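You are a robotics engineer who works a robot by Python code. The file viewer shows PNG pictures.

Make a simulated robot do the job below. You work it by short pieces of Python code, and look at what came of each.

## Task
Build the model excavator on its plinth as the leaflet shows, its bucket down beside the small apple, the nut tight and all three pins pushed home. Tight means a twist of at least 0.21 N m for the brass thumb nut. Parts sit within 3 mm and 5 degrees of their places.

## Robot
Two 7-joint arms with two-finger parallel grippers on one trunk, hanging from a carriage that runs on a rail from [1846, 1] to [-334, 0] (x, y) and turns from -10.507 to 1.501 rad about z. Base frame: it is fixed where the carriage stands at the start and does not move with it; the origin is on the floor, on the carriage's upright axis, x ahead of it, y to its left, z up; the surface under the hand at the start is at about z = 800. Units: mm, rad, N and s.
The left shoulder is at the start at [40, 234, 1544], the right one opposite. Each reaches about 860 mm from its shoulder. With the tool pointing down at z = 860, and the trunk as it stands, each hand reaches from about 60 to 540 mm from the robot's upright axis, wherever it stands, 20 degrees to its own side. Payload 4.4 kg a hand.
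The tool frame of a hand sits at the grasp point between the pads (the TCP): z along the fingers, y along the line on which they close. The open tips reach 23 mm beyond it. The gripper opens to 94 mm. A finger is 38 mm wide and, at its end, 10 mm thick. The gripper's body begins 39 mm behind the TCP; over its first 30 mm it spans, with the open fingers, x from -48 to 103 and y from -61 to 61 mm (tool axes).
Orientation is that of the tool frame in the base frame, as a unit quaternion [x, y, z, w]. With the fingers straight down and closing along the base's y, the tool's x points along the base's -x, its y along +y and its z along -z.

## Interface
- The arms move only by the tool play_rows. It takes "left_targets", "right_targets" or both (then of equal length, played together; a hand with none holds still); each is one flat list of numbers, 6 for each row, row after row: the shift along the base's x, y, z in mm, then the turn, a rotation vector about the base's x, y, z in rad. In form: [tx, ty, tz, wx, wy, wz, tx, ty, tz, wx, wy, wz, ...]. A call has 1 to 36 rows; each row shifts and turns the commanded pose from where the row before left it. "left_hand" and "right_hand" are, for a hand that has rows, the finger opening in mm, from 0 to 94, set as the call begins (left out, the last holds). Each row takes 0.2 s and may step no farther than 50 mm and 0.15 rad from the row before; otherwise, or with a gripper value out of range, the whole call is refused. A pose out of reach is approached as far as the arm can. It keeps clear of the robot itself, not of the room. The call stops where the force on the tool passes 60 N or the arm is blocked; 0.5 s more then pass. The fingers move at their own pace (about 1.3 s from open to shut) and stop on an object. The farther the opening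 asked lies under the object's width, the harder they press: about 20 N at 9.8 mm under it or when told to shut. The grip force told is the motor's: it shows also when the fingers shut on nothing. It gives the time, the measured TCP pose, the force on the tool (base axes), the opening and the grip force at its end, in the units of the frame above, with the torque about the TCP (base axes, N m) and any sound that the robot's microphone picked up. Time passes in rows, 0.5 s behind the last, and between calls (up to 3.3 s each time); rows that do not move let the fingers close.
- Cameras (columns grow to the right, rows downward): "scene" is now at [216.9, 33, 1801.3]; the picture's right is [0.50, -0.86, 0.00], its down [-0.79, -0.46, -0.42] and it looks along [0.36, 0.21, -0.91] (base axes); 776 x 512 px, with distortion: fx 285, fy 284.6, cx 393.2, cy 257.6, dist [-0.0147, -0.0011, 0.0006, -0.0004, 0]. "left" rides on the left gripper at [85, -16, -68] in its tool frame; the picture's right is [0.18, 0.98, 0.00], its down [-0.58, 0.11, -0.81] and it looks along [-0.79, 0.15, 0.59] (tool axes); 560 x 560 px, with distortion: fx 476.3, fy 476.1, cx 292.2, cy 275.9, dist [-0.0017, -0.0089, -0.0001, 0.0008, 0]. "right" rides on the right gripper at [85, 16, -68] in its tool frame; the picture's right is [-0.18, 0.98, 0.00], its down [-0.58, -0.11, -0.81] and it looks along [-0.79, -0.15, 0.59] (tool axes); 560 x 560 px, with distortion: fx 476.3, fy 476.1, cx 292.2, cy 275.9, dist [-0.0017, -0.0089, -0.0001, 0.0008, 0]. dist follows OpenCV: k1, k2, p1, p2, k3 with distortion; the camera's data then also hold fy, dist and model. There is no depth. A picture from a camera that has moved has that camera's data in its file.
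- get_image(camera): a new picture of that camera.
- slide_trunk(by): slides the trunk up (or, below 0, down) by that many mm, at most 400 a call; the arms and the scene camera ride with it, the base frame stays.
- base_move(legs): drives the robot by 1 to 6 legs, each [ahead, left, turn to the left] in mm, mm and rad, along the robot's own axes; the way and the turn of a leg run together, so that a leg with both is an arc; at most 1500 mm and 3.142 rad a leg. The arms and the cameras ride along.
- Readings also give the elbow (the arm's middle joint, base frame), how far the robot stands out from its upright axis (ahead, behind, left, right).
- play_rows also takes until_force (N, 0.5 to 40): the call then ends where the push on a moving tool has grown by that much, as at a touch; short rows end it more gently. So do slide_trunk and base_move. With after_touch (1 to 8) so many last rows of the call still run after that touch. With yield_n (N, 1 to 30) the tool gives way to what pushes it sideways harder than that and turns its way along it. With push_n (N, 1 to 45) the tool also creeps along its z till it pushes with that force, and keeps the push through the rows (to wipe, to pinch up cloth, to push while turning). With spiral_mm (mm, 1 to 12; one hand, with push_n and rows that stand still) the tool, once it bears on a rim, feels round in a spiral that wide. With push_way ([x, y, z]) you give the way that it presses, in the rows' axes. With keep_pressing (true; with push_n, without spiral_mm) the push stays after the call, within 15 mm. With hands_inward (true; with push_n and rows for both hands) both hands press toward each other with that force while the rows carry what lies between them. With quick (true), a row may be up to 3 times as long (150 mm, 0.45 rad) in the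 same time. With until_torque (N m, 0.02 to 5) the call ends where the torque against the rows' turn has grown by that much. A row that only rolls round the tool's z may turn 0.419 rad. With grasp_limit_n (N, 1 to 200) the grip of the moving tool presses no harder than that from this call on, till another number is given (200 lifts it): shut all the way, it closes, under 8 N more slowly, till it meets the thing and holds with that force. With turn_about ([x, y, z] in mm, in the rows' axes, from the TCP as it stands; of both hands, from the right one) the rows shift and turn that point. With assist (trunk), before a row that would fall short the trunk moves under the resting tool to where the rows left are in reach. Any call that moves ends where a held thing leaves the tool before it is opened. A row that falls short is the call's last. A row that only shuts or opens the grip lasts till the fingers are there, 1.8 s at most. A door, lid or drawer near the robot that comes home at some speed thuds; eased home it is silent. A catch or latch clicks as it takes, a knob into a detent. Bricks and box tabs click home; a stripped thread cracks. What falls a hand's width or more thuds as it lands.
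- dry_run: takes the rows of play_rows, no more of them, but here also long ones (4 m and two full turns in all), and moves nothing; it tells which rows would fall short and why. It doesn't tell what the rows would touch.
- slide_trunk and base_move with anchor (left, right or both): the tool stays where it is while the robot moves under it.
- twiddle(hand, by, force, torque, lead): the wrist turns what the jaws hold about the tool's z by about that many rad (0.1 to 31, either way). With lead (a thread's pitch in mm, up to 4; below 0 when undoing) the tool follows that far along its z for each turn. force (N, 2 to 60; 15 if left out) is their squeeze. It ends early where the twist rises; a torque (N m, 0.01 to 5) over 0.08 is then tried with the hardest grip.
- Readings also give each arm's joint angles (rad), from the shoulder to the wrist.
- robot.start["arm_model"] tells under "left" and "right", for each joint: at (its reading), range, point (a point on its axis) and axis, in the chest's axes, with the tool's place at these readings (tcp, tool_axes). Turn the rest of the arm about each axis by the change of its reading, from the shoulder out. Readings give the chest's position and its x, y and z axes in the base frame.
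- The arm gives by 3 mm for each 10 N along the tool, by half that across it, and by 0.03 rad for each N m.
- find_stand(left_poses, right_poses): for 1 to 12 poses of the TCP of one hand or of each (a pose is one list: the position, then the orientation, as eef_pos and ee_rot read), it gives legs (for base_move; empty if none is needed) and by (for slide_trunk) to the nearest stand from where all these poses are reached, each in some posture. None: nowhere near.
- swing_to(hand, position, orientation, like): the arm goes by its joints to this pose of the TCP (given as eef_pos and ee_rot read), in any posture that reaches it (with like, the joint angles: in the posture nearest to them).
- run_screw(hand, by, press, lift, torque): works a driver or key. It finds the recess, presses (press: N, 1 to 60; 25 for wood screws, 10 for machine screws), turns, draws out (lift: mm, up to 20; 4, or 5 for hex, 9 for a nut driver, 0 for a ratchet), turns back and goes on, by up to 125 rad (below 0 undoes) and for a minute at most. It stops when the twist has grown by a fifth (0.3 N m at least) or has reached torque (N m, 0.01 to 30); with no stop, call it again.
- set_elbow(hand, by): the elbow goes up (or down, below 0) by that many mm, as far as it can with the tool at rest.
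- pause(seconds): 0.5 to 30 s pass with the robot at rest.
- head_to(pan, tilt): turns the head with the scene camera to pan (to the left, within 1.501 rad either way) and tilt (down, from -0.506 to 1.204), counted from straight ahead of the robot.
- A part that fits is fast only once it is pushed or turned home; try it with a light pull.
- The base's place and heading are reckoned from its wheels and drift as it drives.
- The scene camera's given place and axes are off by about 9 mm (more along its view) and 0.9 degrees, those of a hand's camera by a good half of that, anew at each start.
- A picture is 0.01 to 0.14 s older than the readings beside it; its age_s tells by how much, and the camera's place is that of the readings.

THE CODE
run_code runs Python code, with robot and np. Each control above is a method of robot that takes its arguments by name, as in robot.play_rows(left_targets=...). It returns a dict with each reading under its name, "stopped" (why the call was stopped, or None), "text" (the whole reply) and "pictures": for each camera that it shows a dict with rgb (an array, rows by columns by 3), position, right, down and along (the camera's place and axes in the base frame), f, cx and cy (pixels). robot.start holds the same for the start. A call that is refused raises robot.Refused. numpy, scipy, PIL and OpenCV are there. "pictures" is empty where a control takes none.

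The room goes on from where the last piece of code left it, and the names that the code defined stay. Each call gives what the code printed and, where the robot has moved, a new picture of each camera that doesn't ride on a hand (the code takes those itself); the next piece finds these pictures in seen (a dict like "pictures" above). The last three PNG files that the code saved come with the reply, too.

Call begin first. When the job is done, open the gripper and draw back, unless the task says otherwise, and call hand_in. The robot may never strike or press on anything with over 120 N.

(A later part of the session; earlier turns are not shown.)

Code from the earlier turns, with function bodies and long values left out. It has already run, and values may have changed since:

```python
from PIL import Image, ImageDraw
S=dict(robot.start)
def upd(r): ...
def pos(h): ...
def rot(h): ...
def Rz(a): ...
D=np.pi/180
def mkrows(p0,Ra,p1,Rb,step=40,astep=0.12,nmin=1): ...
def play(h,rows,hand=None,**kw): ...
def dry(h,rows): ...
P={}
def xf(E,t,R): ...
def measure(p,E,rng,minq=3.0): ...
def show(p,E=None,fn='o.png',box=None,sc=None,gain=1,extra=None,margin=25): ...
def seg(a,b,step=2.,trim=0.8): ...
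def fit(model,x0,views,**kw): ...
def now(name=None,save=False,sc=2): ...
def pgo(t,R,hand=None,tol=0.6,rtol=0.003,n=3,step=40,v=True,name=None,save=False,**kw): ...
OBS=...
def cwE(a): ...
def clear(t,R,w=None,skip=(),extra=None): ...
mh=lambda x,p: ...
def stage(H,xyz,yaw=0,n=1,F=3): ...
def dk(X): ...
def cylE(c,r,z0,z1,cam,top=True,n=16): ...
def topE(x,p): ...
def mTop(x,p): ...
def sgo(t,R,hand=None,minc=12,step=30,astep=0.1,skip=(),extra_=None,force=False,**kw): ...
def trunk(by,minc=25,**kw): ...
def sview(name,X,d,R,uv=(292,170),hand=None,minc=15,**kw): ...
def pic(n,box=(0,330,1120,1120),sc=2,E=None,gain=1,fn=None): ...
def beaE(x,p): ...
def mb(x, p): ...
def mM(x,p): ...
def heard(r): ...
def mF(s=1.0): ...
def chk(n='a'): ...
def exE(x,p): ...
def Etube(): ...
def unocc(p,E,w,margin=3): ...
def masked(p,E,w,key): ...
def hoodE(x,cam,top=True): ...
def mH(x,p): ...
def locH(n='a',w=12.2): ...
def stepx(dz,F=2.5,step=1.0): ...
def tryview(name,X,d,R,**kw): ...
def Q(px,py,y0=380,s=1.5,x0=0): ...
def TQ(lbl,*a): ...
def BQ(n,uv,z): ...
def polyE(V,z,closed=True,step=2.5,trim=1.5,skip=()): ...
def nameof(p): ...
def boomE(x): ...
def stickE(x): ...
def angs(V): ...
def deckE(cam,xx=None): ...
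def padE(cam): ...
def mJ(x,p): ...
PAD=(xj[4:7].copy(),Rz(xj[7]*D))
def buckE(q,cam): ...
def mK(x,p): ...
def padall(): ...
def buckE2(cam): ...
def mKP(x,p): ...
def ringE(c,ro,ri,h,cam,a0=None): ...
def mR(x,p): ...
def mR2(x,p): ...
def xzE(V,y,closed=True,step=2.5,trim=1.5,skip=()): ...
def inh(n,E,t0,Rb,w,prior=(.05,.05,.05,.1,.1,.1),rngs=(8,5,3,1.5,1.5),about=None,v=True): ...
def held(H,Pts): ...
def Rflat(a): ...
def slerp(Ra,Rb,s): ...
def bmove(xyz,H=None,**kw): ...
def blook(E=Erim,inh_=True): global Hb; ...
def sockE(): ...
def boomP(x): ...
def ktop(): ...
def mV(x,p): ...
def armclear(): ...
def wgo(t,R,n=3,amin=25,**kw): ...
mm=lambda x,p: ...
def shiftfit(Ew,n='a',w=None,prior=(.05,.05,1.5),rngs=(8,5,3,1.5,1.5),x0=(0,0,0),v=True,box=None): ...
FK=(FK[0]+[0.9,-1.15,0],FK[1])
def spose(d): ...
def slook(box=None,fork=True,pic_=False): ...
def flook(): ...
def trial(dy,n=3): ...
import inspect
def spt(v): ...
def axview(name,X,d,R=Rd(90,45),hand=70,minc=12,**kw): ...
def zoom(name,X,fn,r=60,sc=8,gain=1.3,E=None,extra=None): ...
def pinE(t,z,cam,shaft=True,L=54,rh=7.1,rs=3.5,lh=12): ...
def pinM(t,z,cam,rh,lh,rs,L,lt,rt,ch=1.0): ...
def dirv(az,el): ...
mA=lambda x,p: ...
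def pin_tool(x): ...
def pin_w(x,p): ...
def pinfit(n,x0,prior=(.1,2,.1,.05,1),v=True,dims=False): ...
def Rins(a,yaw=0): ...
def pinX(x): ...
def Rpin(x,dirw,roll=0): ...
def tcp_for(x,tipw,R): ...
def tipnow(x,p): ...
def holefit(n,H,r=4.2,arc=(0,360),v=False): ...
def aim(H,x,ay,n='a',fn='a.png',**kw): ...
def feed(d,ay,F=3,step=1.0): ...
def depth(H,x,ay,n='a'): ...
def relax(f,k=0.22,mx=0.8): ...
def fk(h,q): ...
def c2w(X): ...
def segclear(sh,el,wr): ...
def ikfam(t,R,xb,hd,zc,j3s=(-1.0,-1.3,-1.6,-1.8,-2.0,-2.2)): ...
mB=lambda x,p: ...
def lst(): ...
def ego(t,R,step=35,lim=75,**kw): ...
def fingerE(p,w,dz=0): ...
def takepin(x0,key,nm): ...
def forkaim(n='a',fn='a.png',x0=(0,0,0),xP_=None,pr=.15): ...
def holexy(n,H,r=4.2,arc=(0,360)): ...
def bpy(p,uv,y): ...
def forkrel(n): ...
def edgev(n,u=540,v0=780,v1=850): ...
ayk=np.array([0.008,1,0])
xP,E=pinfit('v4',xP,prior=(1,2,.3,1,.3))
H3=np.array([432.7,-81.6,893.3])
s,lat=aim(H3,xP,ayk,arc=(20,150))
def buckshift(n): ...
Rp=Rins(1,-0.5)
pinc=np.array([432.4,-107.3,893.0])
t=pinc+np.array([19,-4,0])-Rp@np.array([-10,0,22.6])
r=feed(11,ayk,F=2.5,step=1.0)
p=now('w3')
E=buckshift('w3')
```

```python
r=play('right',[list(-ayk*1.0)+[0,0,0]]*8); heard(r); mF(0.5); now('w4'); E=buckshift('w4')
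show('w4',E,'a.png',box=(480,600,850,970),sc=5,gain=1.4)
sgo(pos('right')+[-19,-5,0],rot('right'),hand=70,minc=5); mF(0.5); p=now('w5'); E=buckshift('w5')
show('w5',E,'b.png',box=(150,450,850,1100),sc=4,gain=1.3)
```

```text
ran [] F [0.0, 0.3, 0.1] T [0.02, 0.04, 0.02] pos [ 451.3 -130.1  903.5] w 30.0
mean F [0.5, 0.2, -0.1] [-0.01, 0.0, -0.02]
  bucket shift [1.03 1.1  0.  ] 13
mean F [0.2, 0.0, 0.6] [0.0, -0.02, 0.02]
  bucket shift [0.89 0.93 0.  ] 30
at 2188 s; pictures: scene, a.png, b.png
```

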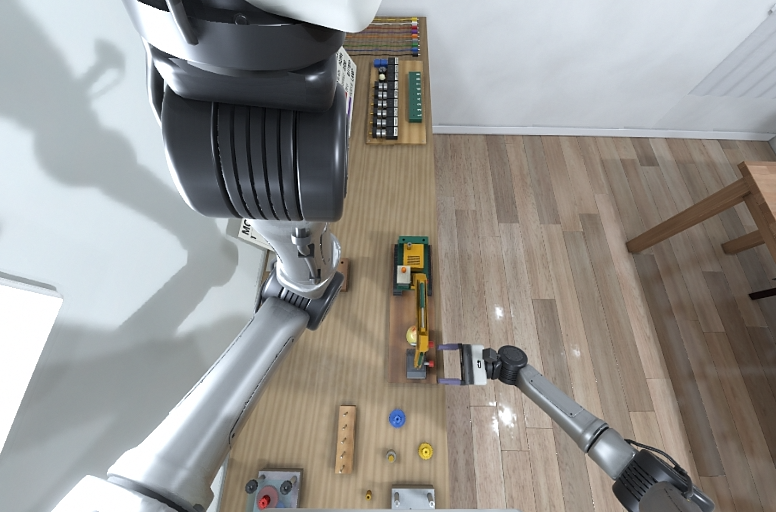

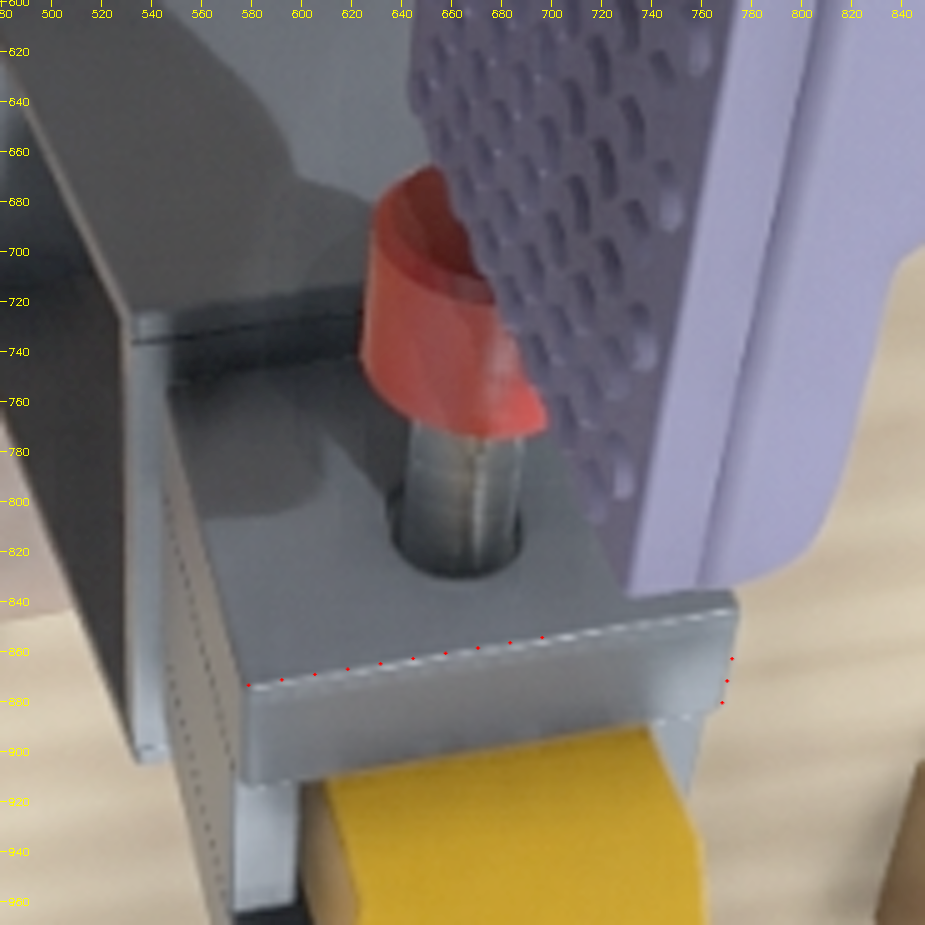

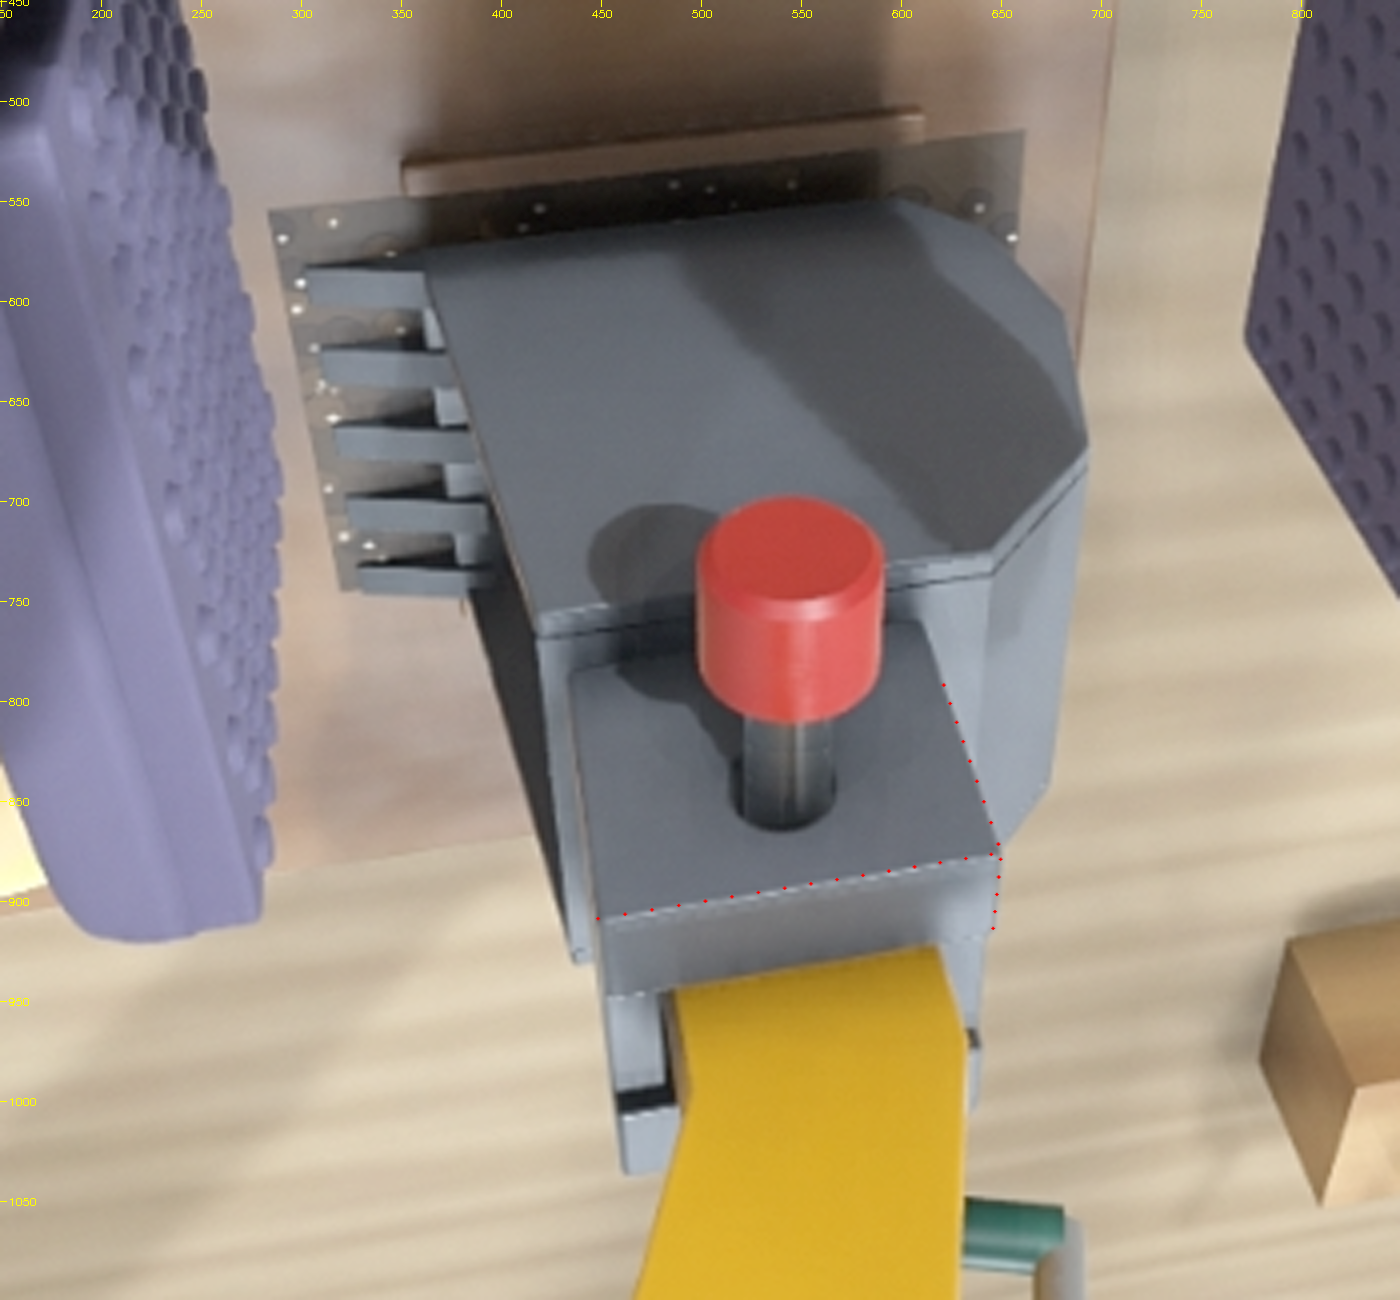

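```python
def bshift(n):
    p=P[n]; best=None
    Ew=xf(np.vstack([seg((-15.84,-18.3,9.76),(15.84,-18.3,9.76)),seg((15.84,-18.3,9.76),(15.84,-18.3,-8)),seg((15.84,-18.3,9.76),(15.84,-8,9.76)),seg((-15.84,-18.3,9.76),(-15.84,-8,9.76))]),H3+[0,18.3,0],FK[1])
    for y in np.arange(-2,6.1,1.0):
        E=Ew+[0.9,y,0,0,0,0]; E=E[unocc(p,E,S['right_grip_width'])]; M=measure(p,E,1.2); s=np.sum(M[2]*M[3])/len(E)
        if best is None or s>best[0]: best=(s,y)
    d,E=shiftfit(Ew,n=n,x0=(0.9,best[1],0),prior=(.05,.05,3),rngs=(2,1.5,1.5),v=False); print('  bucket shift',d.round(2),len(E)); return E
pinc=np.array([433.0,-106,893.2])
t=pinc+np.array([19,-3,0])-Rp@np.array([-10,0,22.6]); sgo(t,Rp,hand=30,minc=5,step=5,until_force=3); mF(0.5)
for i in range(4):
    r=play('right',[[0.01,1,0.08,0,0,0]]*4); heard(r)
    r=play('right',[[0,-1,-0.08,0,0,0]]*2); now('w6'); E=bshift('w6')
show('w6',E,'a.png',box=(480,600,850,970),sc=5,gain=1.4)
```

```text
mean F [1.1, 0.4, -0.1] [0.01, 0.0, 0.01]
   ran [] F [0.1, -0.3, -0.3] T [0.03, -0.01, 0.01] pos [ 451.6 -127.2  904.3] w 29.9
  bucket shift [ 0.82  1.19 -0.06] 27
   ran [] F [0.0, 0.5, -0.3] T [0.01, -0.04, -0.03] pos [ 450.9 -125.9  903.2] w 29.9
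  bucket shift [ 1.38  2.23 -0.  ] 26
   ran [] F [0.5, -0.8, 1.5] T [-0.01, 0.03, 0.04] pos [ 451.4 -123.1  904.8] w 30.0
  bucket shift [ 0.82  1.04 -0.02] 24
   ran [] F [-0.3, -0.9, 1.5] T [0.02, 0.03, 0.03] pos [ 452.3 -122.   905.9] w 29.6
  bucket shift [ 1.09 -1.57  0.  ] 22
at 2199 s; pictures: scene, a.png
```

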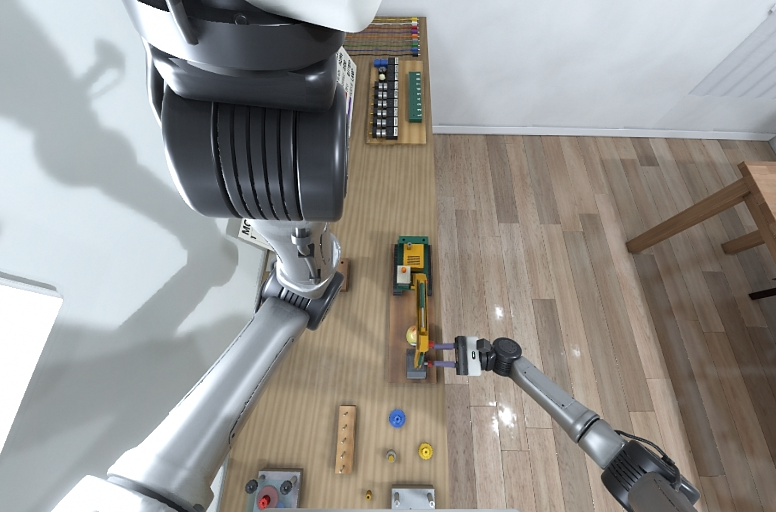

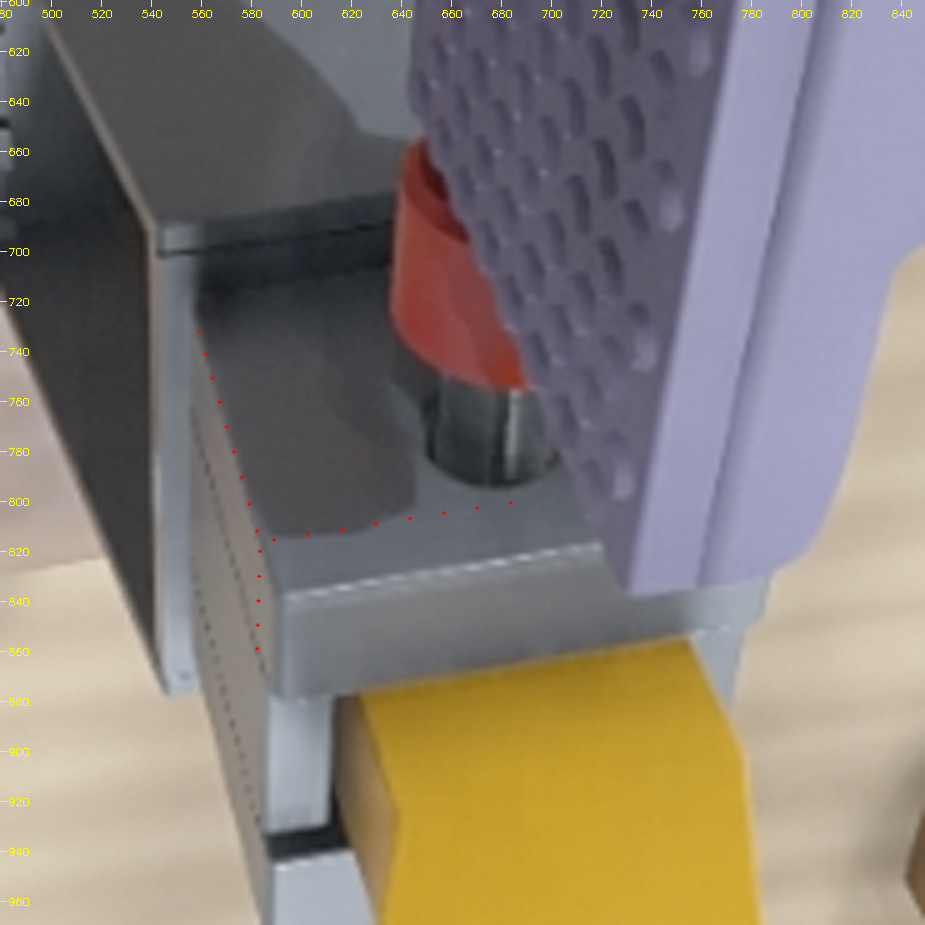

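```python
r=play('right',[list(-ayk*1.0)+[0,0,0]]*6+[list(-ayk*5)+[0,0,0]]*3); heard(r)
sgo(pos('right')+[-19,0,0],rot('right'),hand=70,minc=5); mF(0.5); p=now('w7'); E=bshift('w7')
show('w7',E,'a.png',box=(150,450,850,1100),sc=4,gain=1.3)
OBS['pin3']=[425,441,-106,-80,901,885]
for a in(15,20):
    Rs=Rins(a,-90); g=np.array([433,-74,893.2])-Rs@np.array([-6,0,26.1]); print(a,g.round(1),[clear(g-Rs[:,2]*k,Rs,w=80,skip=('bucket','pin3','stickL','buckb')) for k in(0,30,60)])
    t1=np.array([420,-230,990.]); t2=g-Rs[:,2]*55+[0,-120,40]; t3=g-Rs[:,2]*55+[0,0,20]
    rows=mkrows(pos('right'),rot('right'),t1,rot('right'),60,.3)+mkrows(t1,rot('right'),t2,Rs,60,.2)+mkrows(t2,Rs,t3,Rs,60)+mkrows(t3,Rs,g,Rs,30)
    print(dry('right',rows)[:400])
```

```text
ran [] F [-0.2, -0.4, 0.0] T [-0.03, 0.02, 0.02] pos [ 451.1 -145.5  903.5] w 29.6
mean F [0.9, 0.0, 0.0] [0.0, -0.02, -0.01]
  bucket shift [ 0.15  2.28 -0.07] 35
15 [409.3 -74.  905.8] [(0.0, 'gear'), (0.0, 'gear'), (4.4, 'gear')]
right hand would fall short: row 12, 13, 14, 15, 16, 17 (row 12: the arm would meet the robot's body; short by 29.0 mm and 0.0 rad; another posture of the arm reaches the last pose; with assist the robot looks for a place from which the rows are in reach)
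20 [410.5 -74.  907.8] [(0.9, 'gear'), (11.2, 'gear'), (16.5, 'gear')]
right hand would fall short: row 12, 13, 14, 15, 16, 17 (row 12: the arm would meet the robot's body; short by 30.0 mm and 0.0 rad; another posture of the arm reaches the last pose; with assist the robot looks for a place from which the rows are in reach)
at 2204 s; pictures: scene, a.png
```

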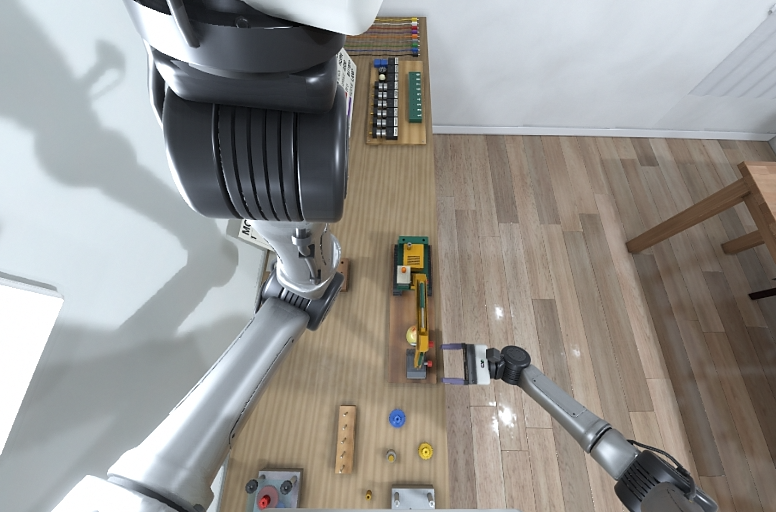

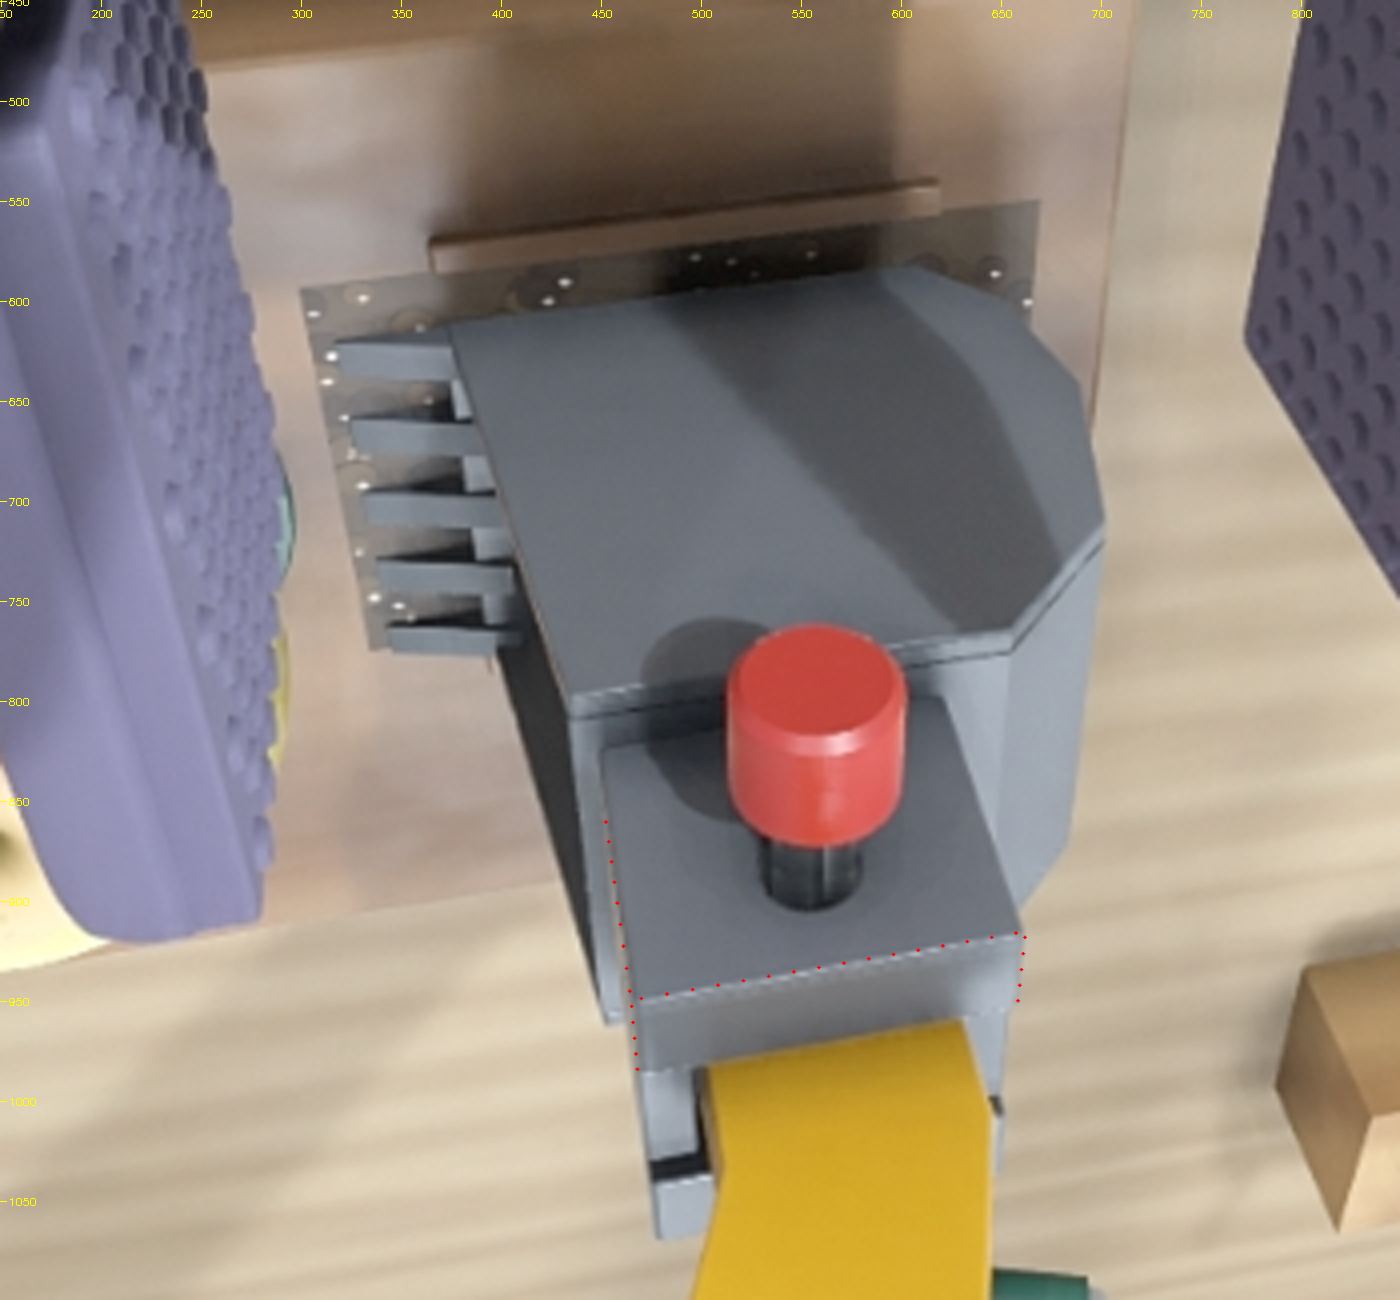

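```python
sc=seen['scene']
def sbp(p,uv,z):
    v=p['along']+np.array(p['right'])*(uv[0]-p['cx'])/p['f']+np.array(p['down'])*(uv[1]-p['cy'])/p['f']; o=np.array(p['position']); return (o+v*(z-o[2])/v[2]).round()
for nm,uv in dict(blue=(398,418),yellow=(426,451),small=(392,456),rack0=(347,406),rack1=(345,473),plate=(413,487),gearbox=(280,470)).items(): print(nm,sbp(sc,uv,810))
r=upd(robot.head_to(pan=1.2,tilt=0.75)); im=robot.get_image(camera='scene'); Image.fromarray(im['pictures']['scene']['rgb']).save('a.png')
r=upd(robot.head_to(pan=0,tilt=1.2))
```

```text
blue [276. -11. 810.]
yellow [200. -86. 810.]
small [188.   4. 810.]
rack0 [303. 130. 810.]
rack1 [150. 124. 810.]
plate [122. -50. 810.]
gearbox [154. 292. 810.]
at 2207 s; pictures: scene, a.png
```

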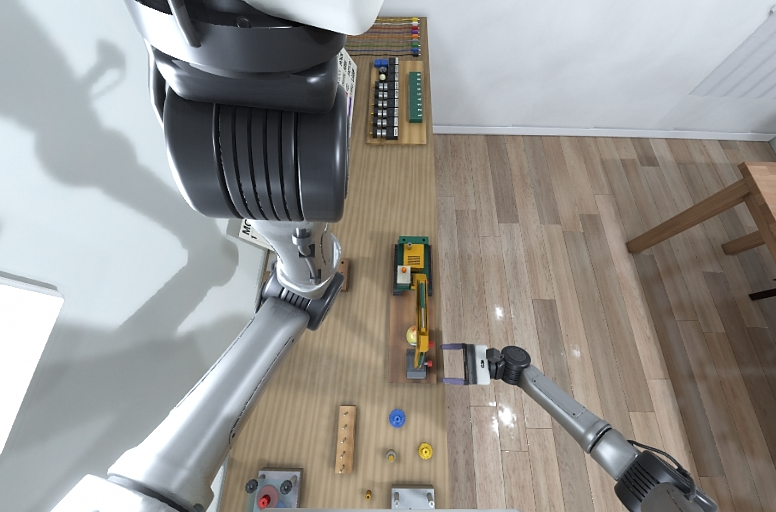

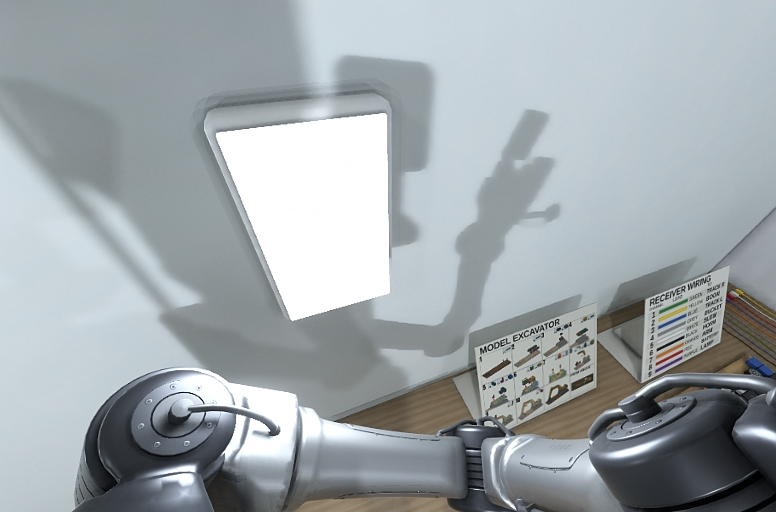

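```python
OBS['gear']=[-100,140,-130,380,885]; OBS['gear2']=[140,305,-115,30,838]; OBS['rack']=[140,320,100,380,885]
sgo([440,-250,990],Rins(15),hand=84)
r=upd(robot.base_move(legs=[[-190,0,0]])); print(r['stopped'],S['robot x, y, heading'],pos('right'))
Rs=Rins(18,-90.4); g=np.array([433,-72,893.2])-Rs@np.array([-6,0,26.1]); print(g)
t1=np.array([330,-240,990.]); t2=g-Rs[:,2]*55+[0,-130,45]; t3=g-Rs[:,2]*55+[0,0,20]
rows=mkrows(pos('right'),rot('right'),t1,rot('right'),60,.3)+mkrows(t1,rot('right'),t2,Rs,60,.2)+mkrows(t2,Rs,t3,Rs,60)+mkrows(t3,Rs,g,Rs,30)
txt=dry('right',rows); print(txt[:400]); print([clear(g-Rs[:,2]*k,Rs,w=80,skip=('bucket','pin3','buckb')) for k in(0,30,60)])
if 'every row' in txt:
    sgo(t1,rot('right')); wgo(t2,Rs,n=3); wgo(t3,Rs,n=3); mF(0.5); now('x0'); pic('x0',box=(0,380,1120,1120),sc=3); print(S['right_joint angles'])
```

```text
None [-3.9, 2.0, 0.01] [ 248.7 -250.3  989.8]
[410.032 -71.84  906.972]
every row is in reach
[(13.6, 'stickL'), (21.2, 'stickL'), (32.4, 'stickL')]
  at [ 358.7 -199.8  967.7] arm ((108.9, 'gear'), [-97.0, -294.0, 1092.0])
  at [359.5 -73.5 943.4] arm ((68.2, 'gear'), [-91.0, -168.0, 1093.0])
mean F [0.0, 0.4, 0.3] [0.02, -0.01, 0.01]
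[-0.424, -0.152, -0.304, 1.719, 1.67, 0.297, 1.285]
at 2220 s; pictures: scene, x0.png
```

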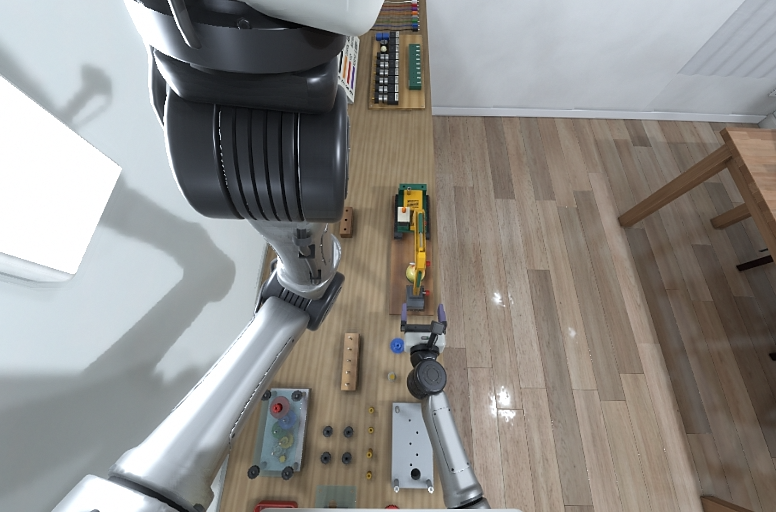

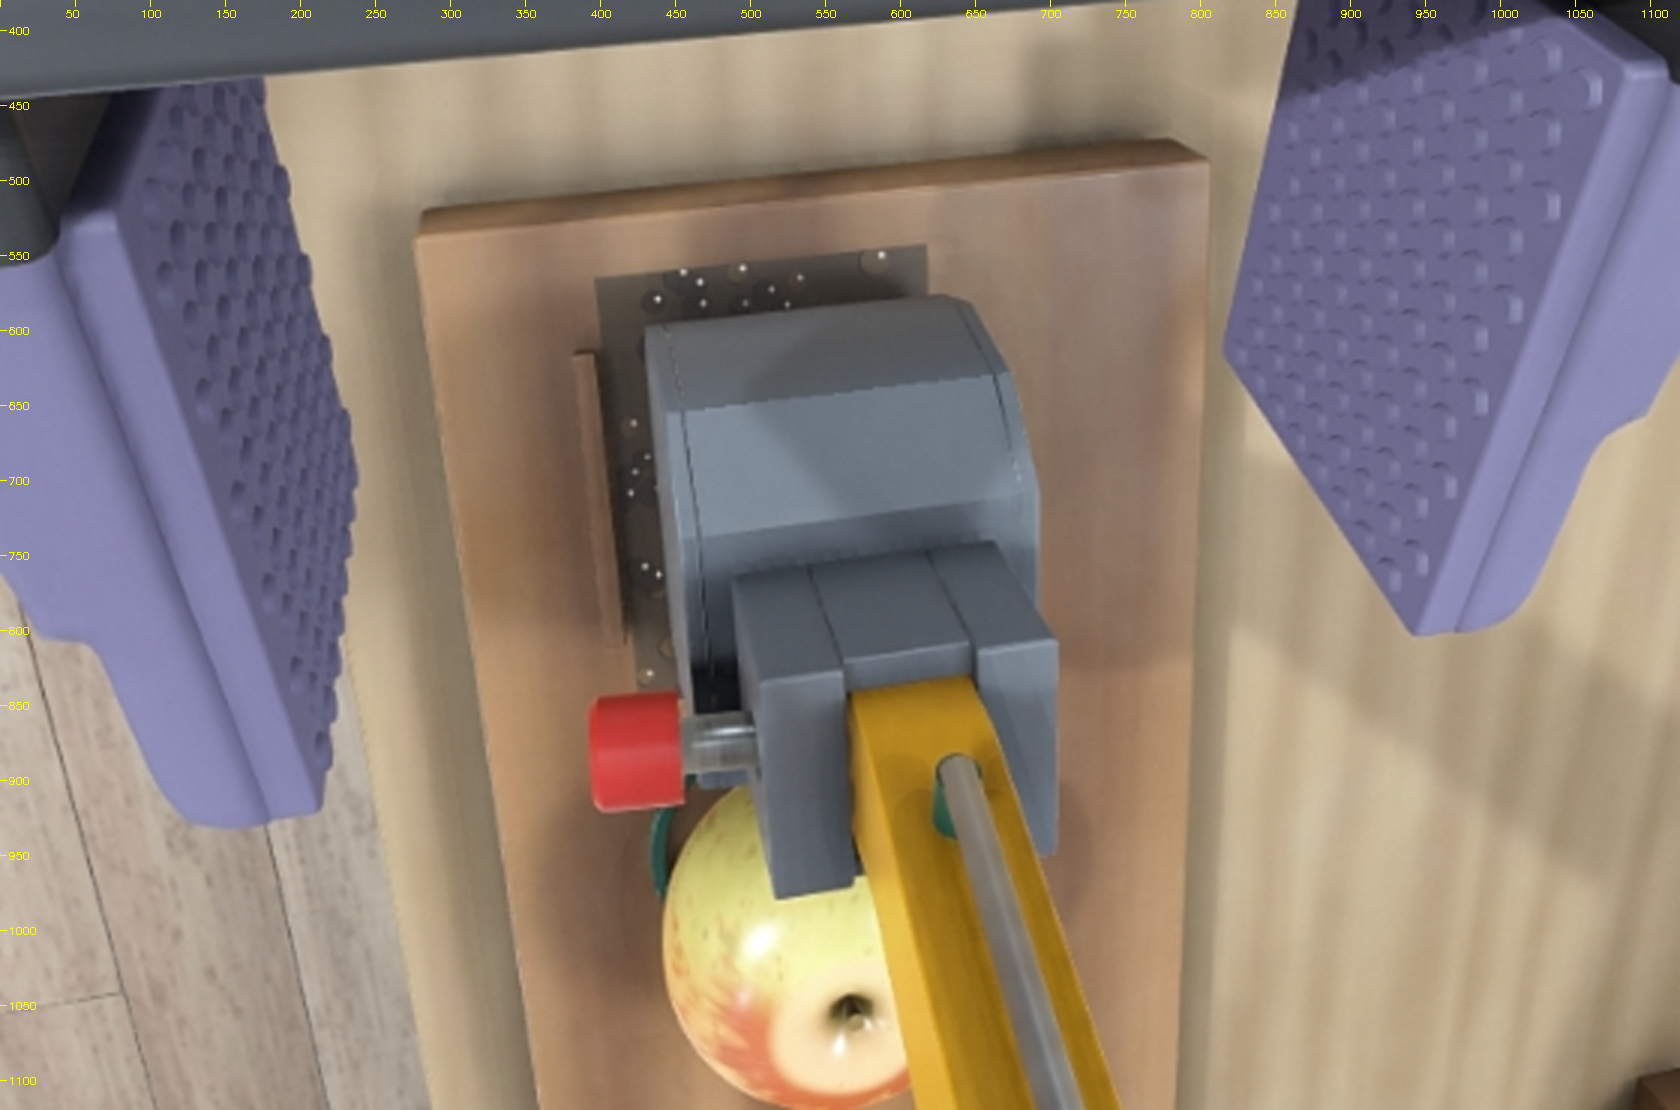

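```python
c1=BQ('x0',(595,277),821.1); c2=BQ('x0',(927,243),821.1); print('pad edge mid',(c1+c2)/2,np.linalg.norm(c1-c2)); print(PAD)
k1=BQ('x0',(761,680),903.1); k2=BQ('x0',(1057,640),903.1); k3=BQ('x0',(776,898),903.1); k4=BQ('x0',(1056,852),903.1); print('socket centre',(k1+k2+k3+k4)/4,np.linalg.norm(k1-k2),np.linalg.norm(k1-k3))
print('yaw',np.degrees(np.arctan2(*(k3+k4-k1-k2)[1::-1])),np.degrees(np.arctan2(*(k2+k4-k1-k3)[1::-1]))-90)
BQ('x0',(593,754),893.3); BQ('x0',(683,748),893.3)
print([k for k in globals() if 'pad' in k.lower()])
```

```text
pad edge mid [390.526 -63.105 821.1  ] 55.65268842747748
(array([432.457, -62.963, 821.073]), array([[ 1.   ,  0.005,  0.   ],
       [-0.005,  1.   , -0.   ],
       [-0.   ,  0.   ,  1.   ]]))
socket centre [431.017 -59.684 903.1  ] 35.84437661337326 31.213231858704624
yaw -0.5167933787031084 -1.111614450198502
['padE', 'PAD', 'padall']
at 2220 s; pictures: none, as the robot has not moved
```

```python
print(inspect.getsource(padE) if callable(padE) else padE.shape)
def kfit(n,x0):
    p=P[n]; m=lambda x,p: xf(ktop(),np.array([x[0],x[1],821.373]),Rz(x[2]*D))
    keep=unocc(p,m(x0,p),S['right_grip_width']); E0=ktop()
    keep&=~((E0[:,1]>0)&(E0[:,1]<10))&~((E0[:,1]>0)&(E0[:,0]>12))
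    x=fit(lambda x,p:m(x,p)[keep],x0,[n],rngs=(4,3,2,1.5),prior=[.05,.05,.3]); return x,m(x,p)[keep]
xk0,E=kfit('x0',[431,-59.7,-0.7])
g=np.array([xk0[0],-69,893.2])-Rs@np.array([-9,0,26.1]); print(g)
wgo(g-Rs[:,2]*24,Rs,n=2,hand=80,minc=5,until_force=3); mF(0.5); p=now('x1'); xk1,E=kfit('x1',xk0)
show('x1',E,'a.png',box=(0,380,1120,1120),sc=3)
```

```text
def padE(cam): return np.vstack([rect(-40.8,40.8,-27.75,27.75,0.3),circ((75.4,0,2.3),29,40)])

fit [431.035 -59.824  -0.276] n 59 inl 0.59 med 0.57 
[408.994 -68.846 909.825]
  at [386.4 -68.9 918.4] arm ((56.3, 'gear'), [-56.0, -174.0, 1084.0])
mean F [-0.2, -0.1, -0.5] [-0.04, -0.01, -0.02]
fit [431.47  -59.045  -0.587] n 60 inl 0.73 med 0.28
at 2224 s; pictures: scene, a.png
```

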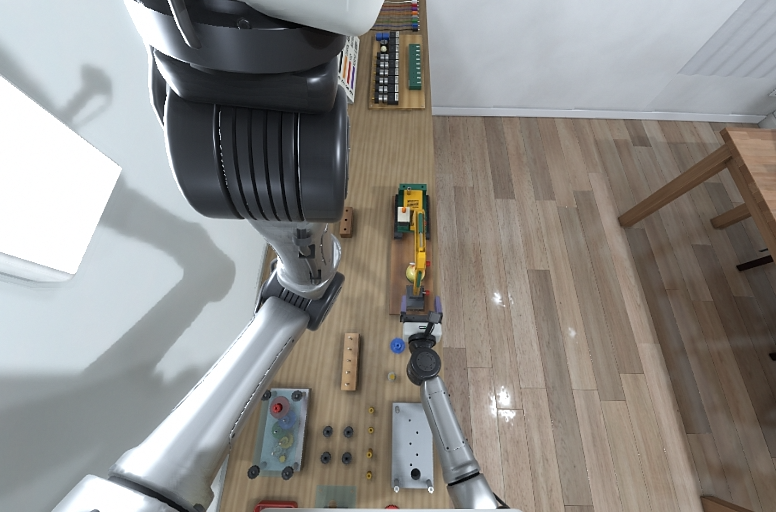

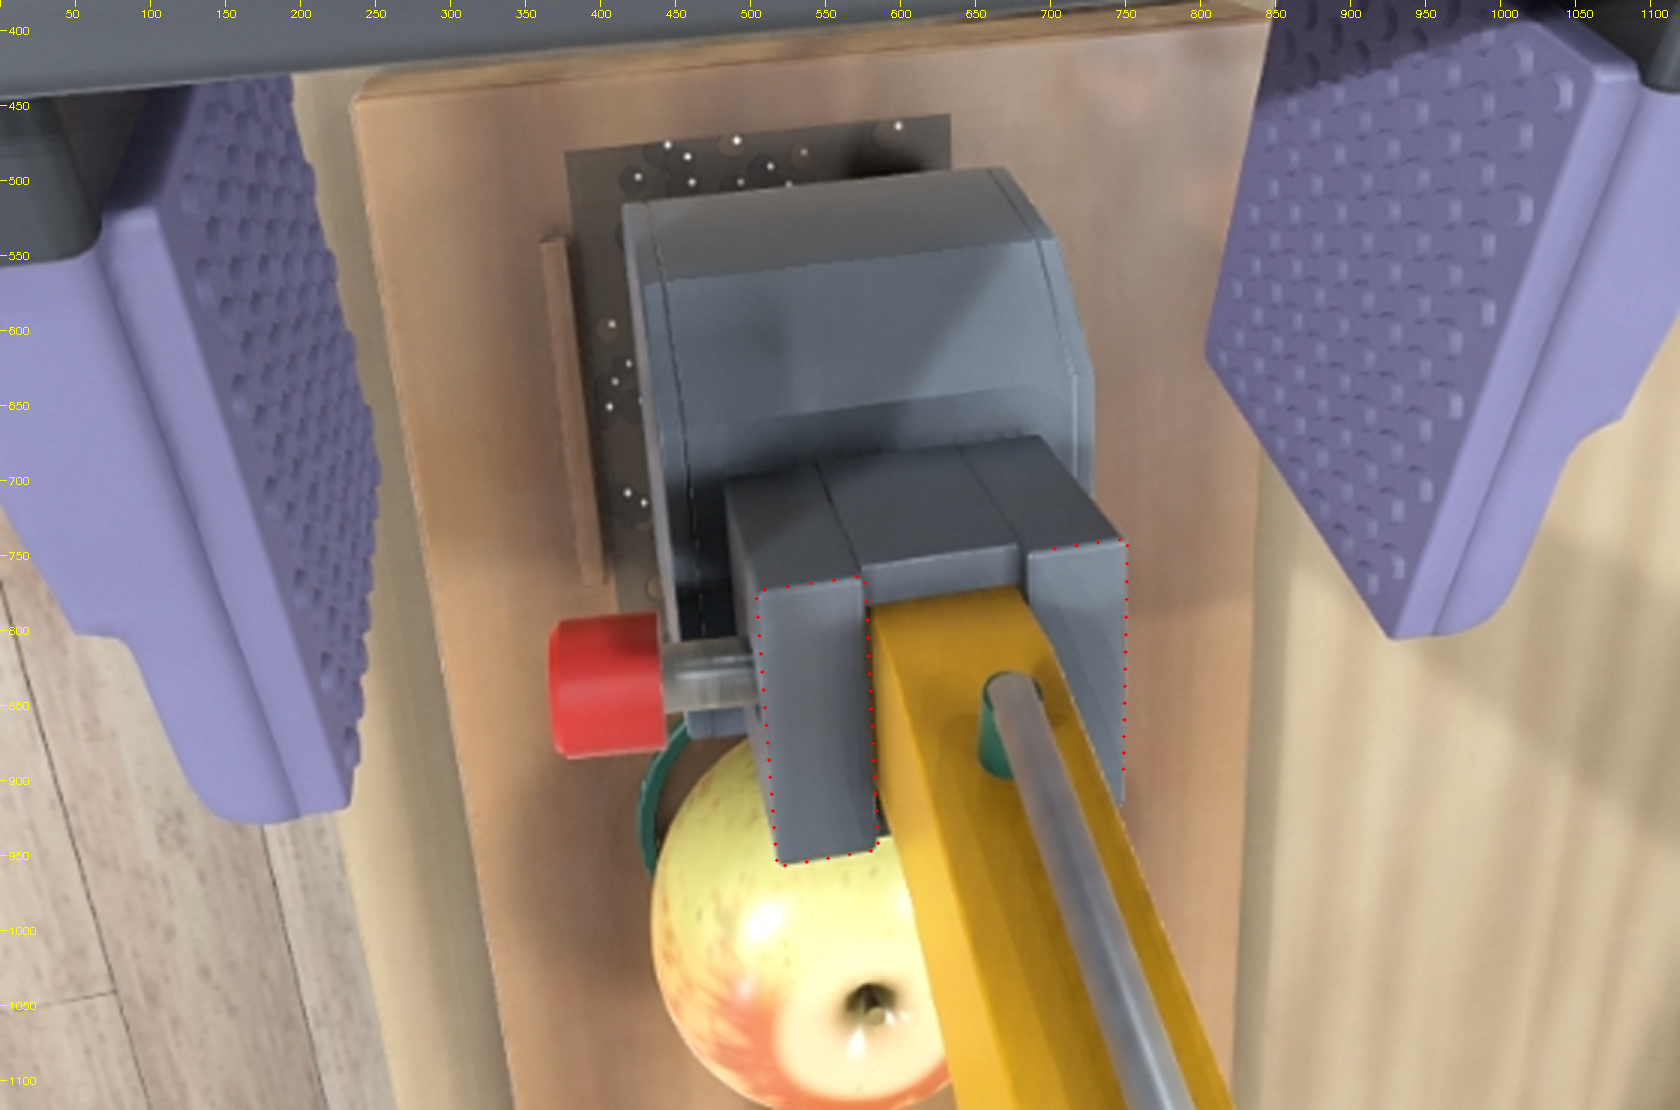

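```python
a=BQ('x1',(552,689),893.0); b=BQ('x1',(750,673),893.0); print(a,b)
c1=BQ('x1',(565,152),821.1); c2=BQ('x1',(950,114),821.1); print('pad edge mid',(c1+c2)/2)
g=np.array([xk1[0],-69.2,893.1])-Rs@np.array([-9,0,25.6])
p=pgo(g-Rs[:,2]*6,Rs,n=1,until_force=2.5,step=4)
p=pgo(g,Rs,n=1,tol=0.5,rtol=0.01,until_force=2.5,step=2); p=now('x2'); xk2,E=kfit('x2',xk1)
print('axis in tool',p['tR'].T@(np.array([xk2[0],xk2[1],893.1])-p['tp']),armclear())
show('x2',E,'a.png',box=(0,380,1120,1120),sc=3)
```

```text
[429.227 -97.684 893.   ] [431.036 -77.539 893.   ]
pad edge mid [390.613 -62.631 821.1  ]
  err [-1.   -1.2   0.78] [ 4.2 -2.3 -1.1] mrad
  err [-0.23  1.2  -0.88] [ 6.2 -1.   1.3] mrad
  err [-1.1  -1.31  0.21] [-3.7  0.4  0.8] mrad
  err [-1.1   1.01  0.78] [-4.3 -0.5  0.7] mrad
fit [431.728 -60.073  -0.607] n 50 inl 0.70 med 0.36 
axis in tool [ -8.638 -10.127  24.472] ((57.8, 'gear'), [-31.0, -170.0, 1076.0])
at 2230 s; pictures: scene, a.png
```

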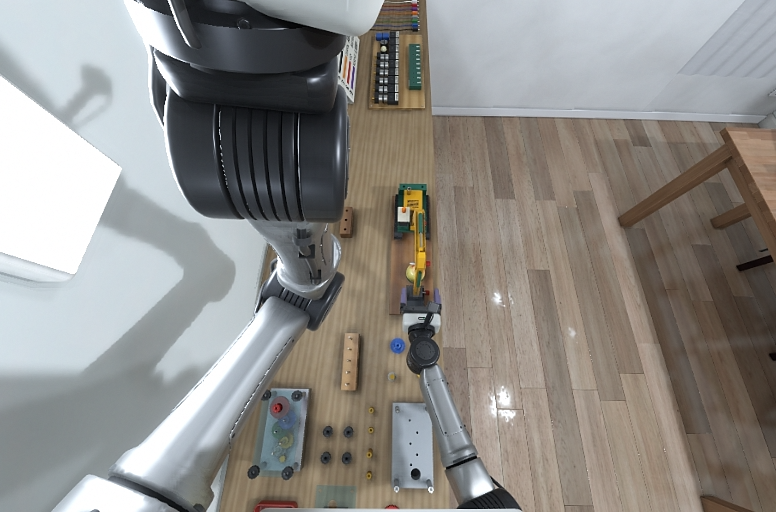

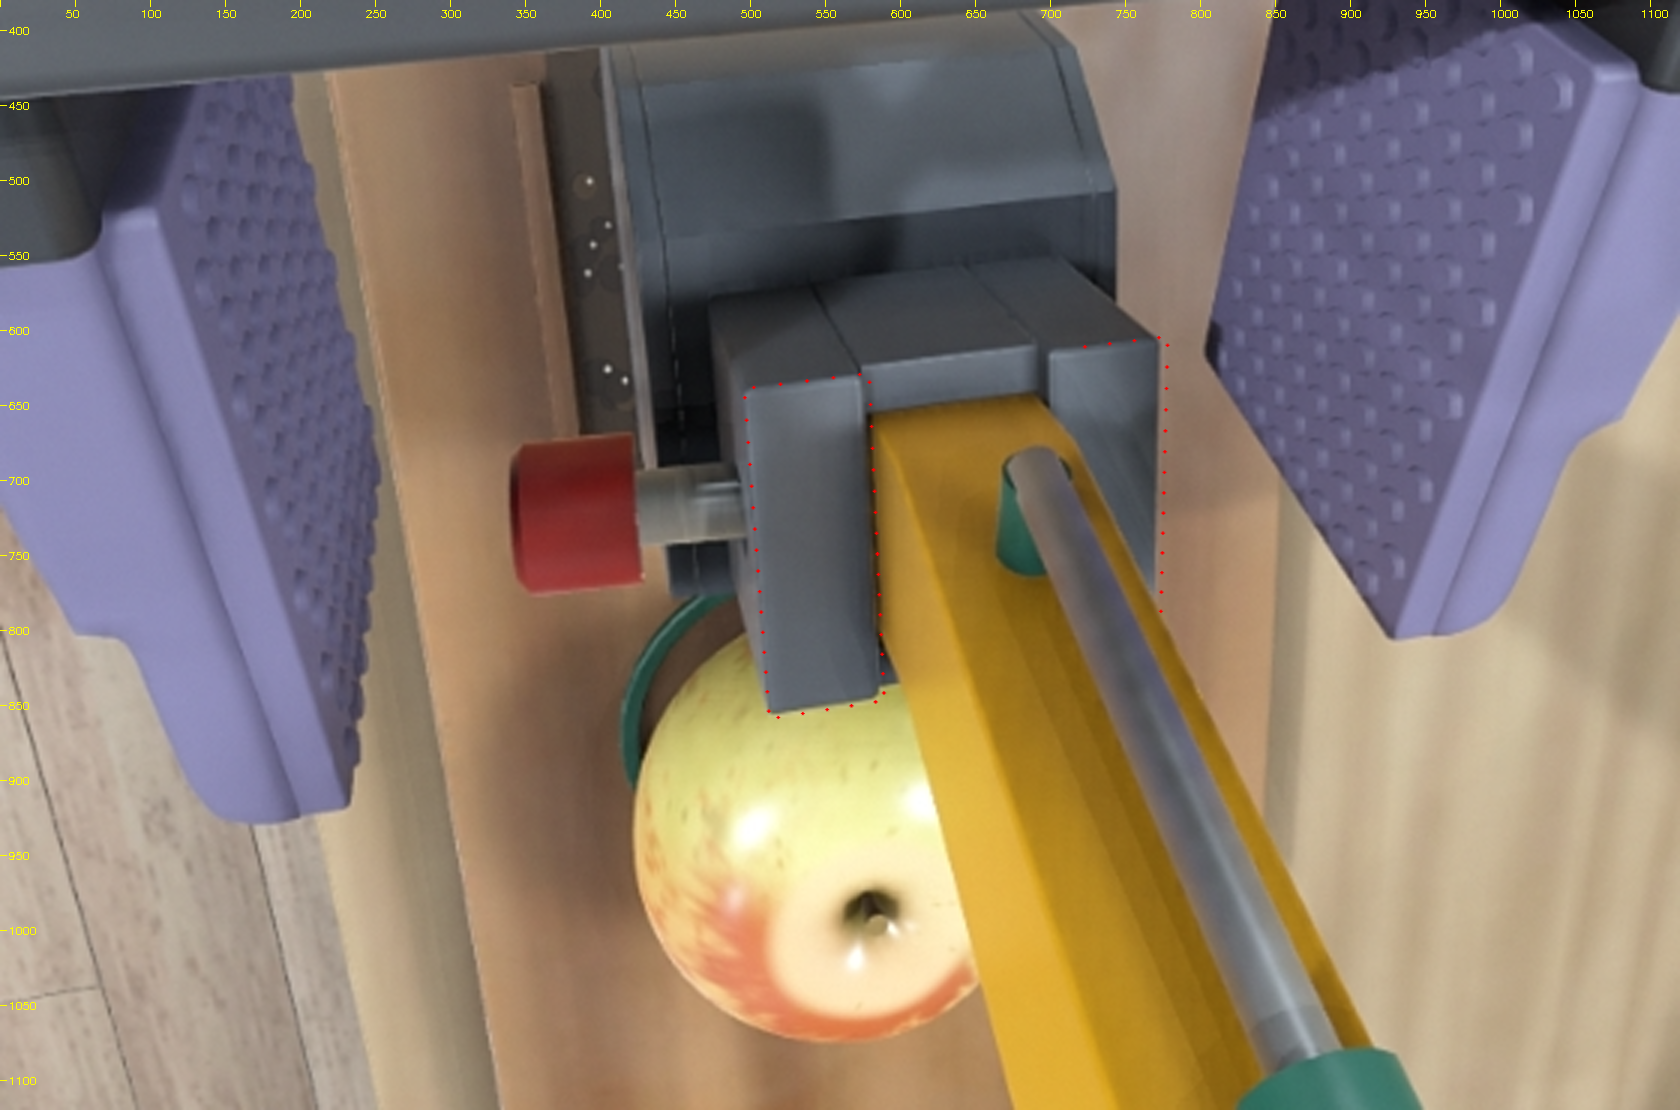

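```python
play('right',[[-0.15,0.6,0,0,0,0]]*2)
for w in(60,56,52):
    r=play('right',[[0]*6]*3,hand=w,grasp_limit_n=6); heard(r); print(S['right_gripper_force'])
now('x3'); pic('x3',box=(200,450,900,950),sc=4)
r=play('right',[[0]*6]*6,hand=40,grasp_limit_n=6); heard(r); print(S['right_gripper_force'])
now('x4'); pic('x4',box=(200,450,900,950),sc=4)
```

```text
ran [] F [-0.5, 0.7, 0.6] T [-0.02, -0.02, -0.04] pos [409.  -67.2 908.7] w 59.5
0.2
   ran [] F [-0.1, -0.1, -0.4] T [0.02, 0.01, -0.01] pos [409.2 -67.2 908.6] w 56.8
0.0
   ran [] F [-0.5, 1.4, 0.8] T [0.0, -0.01, 0.02] pos [409.2 -66.8 908.7] w 52.1
0.1
   ran [] F [-0.2, -0.3, -1.3] T [0.0, 0.01, -0.06] pos [409.6 -66.7 909. ] w 47.6
5.6
at 2242 s; pictures: scene, x3.png, x4.png
```

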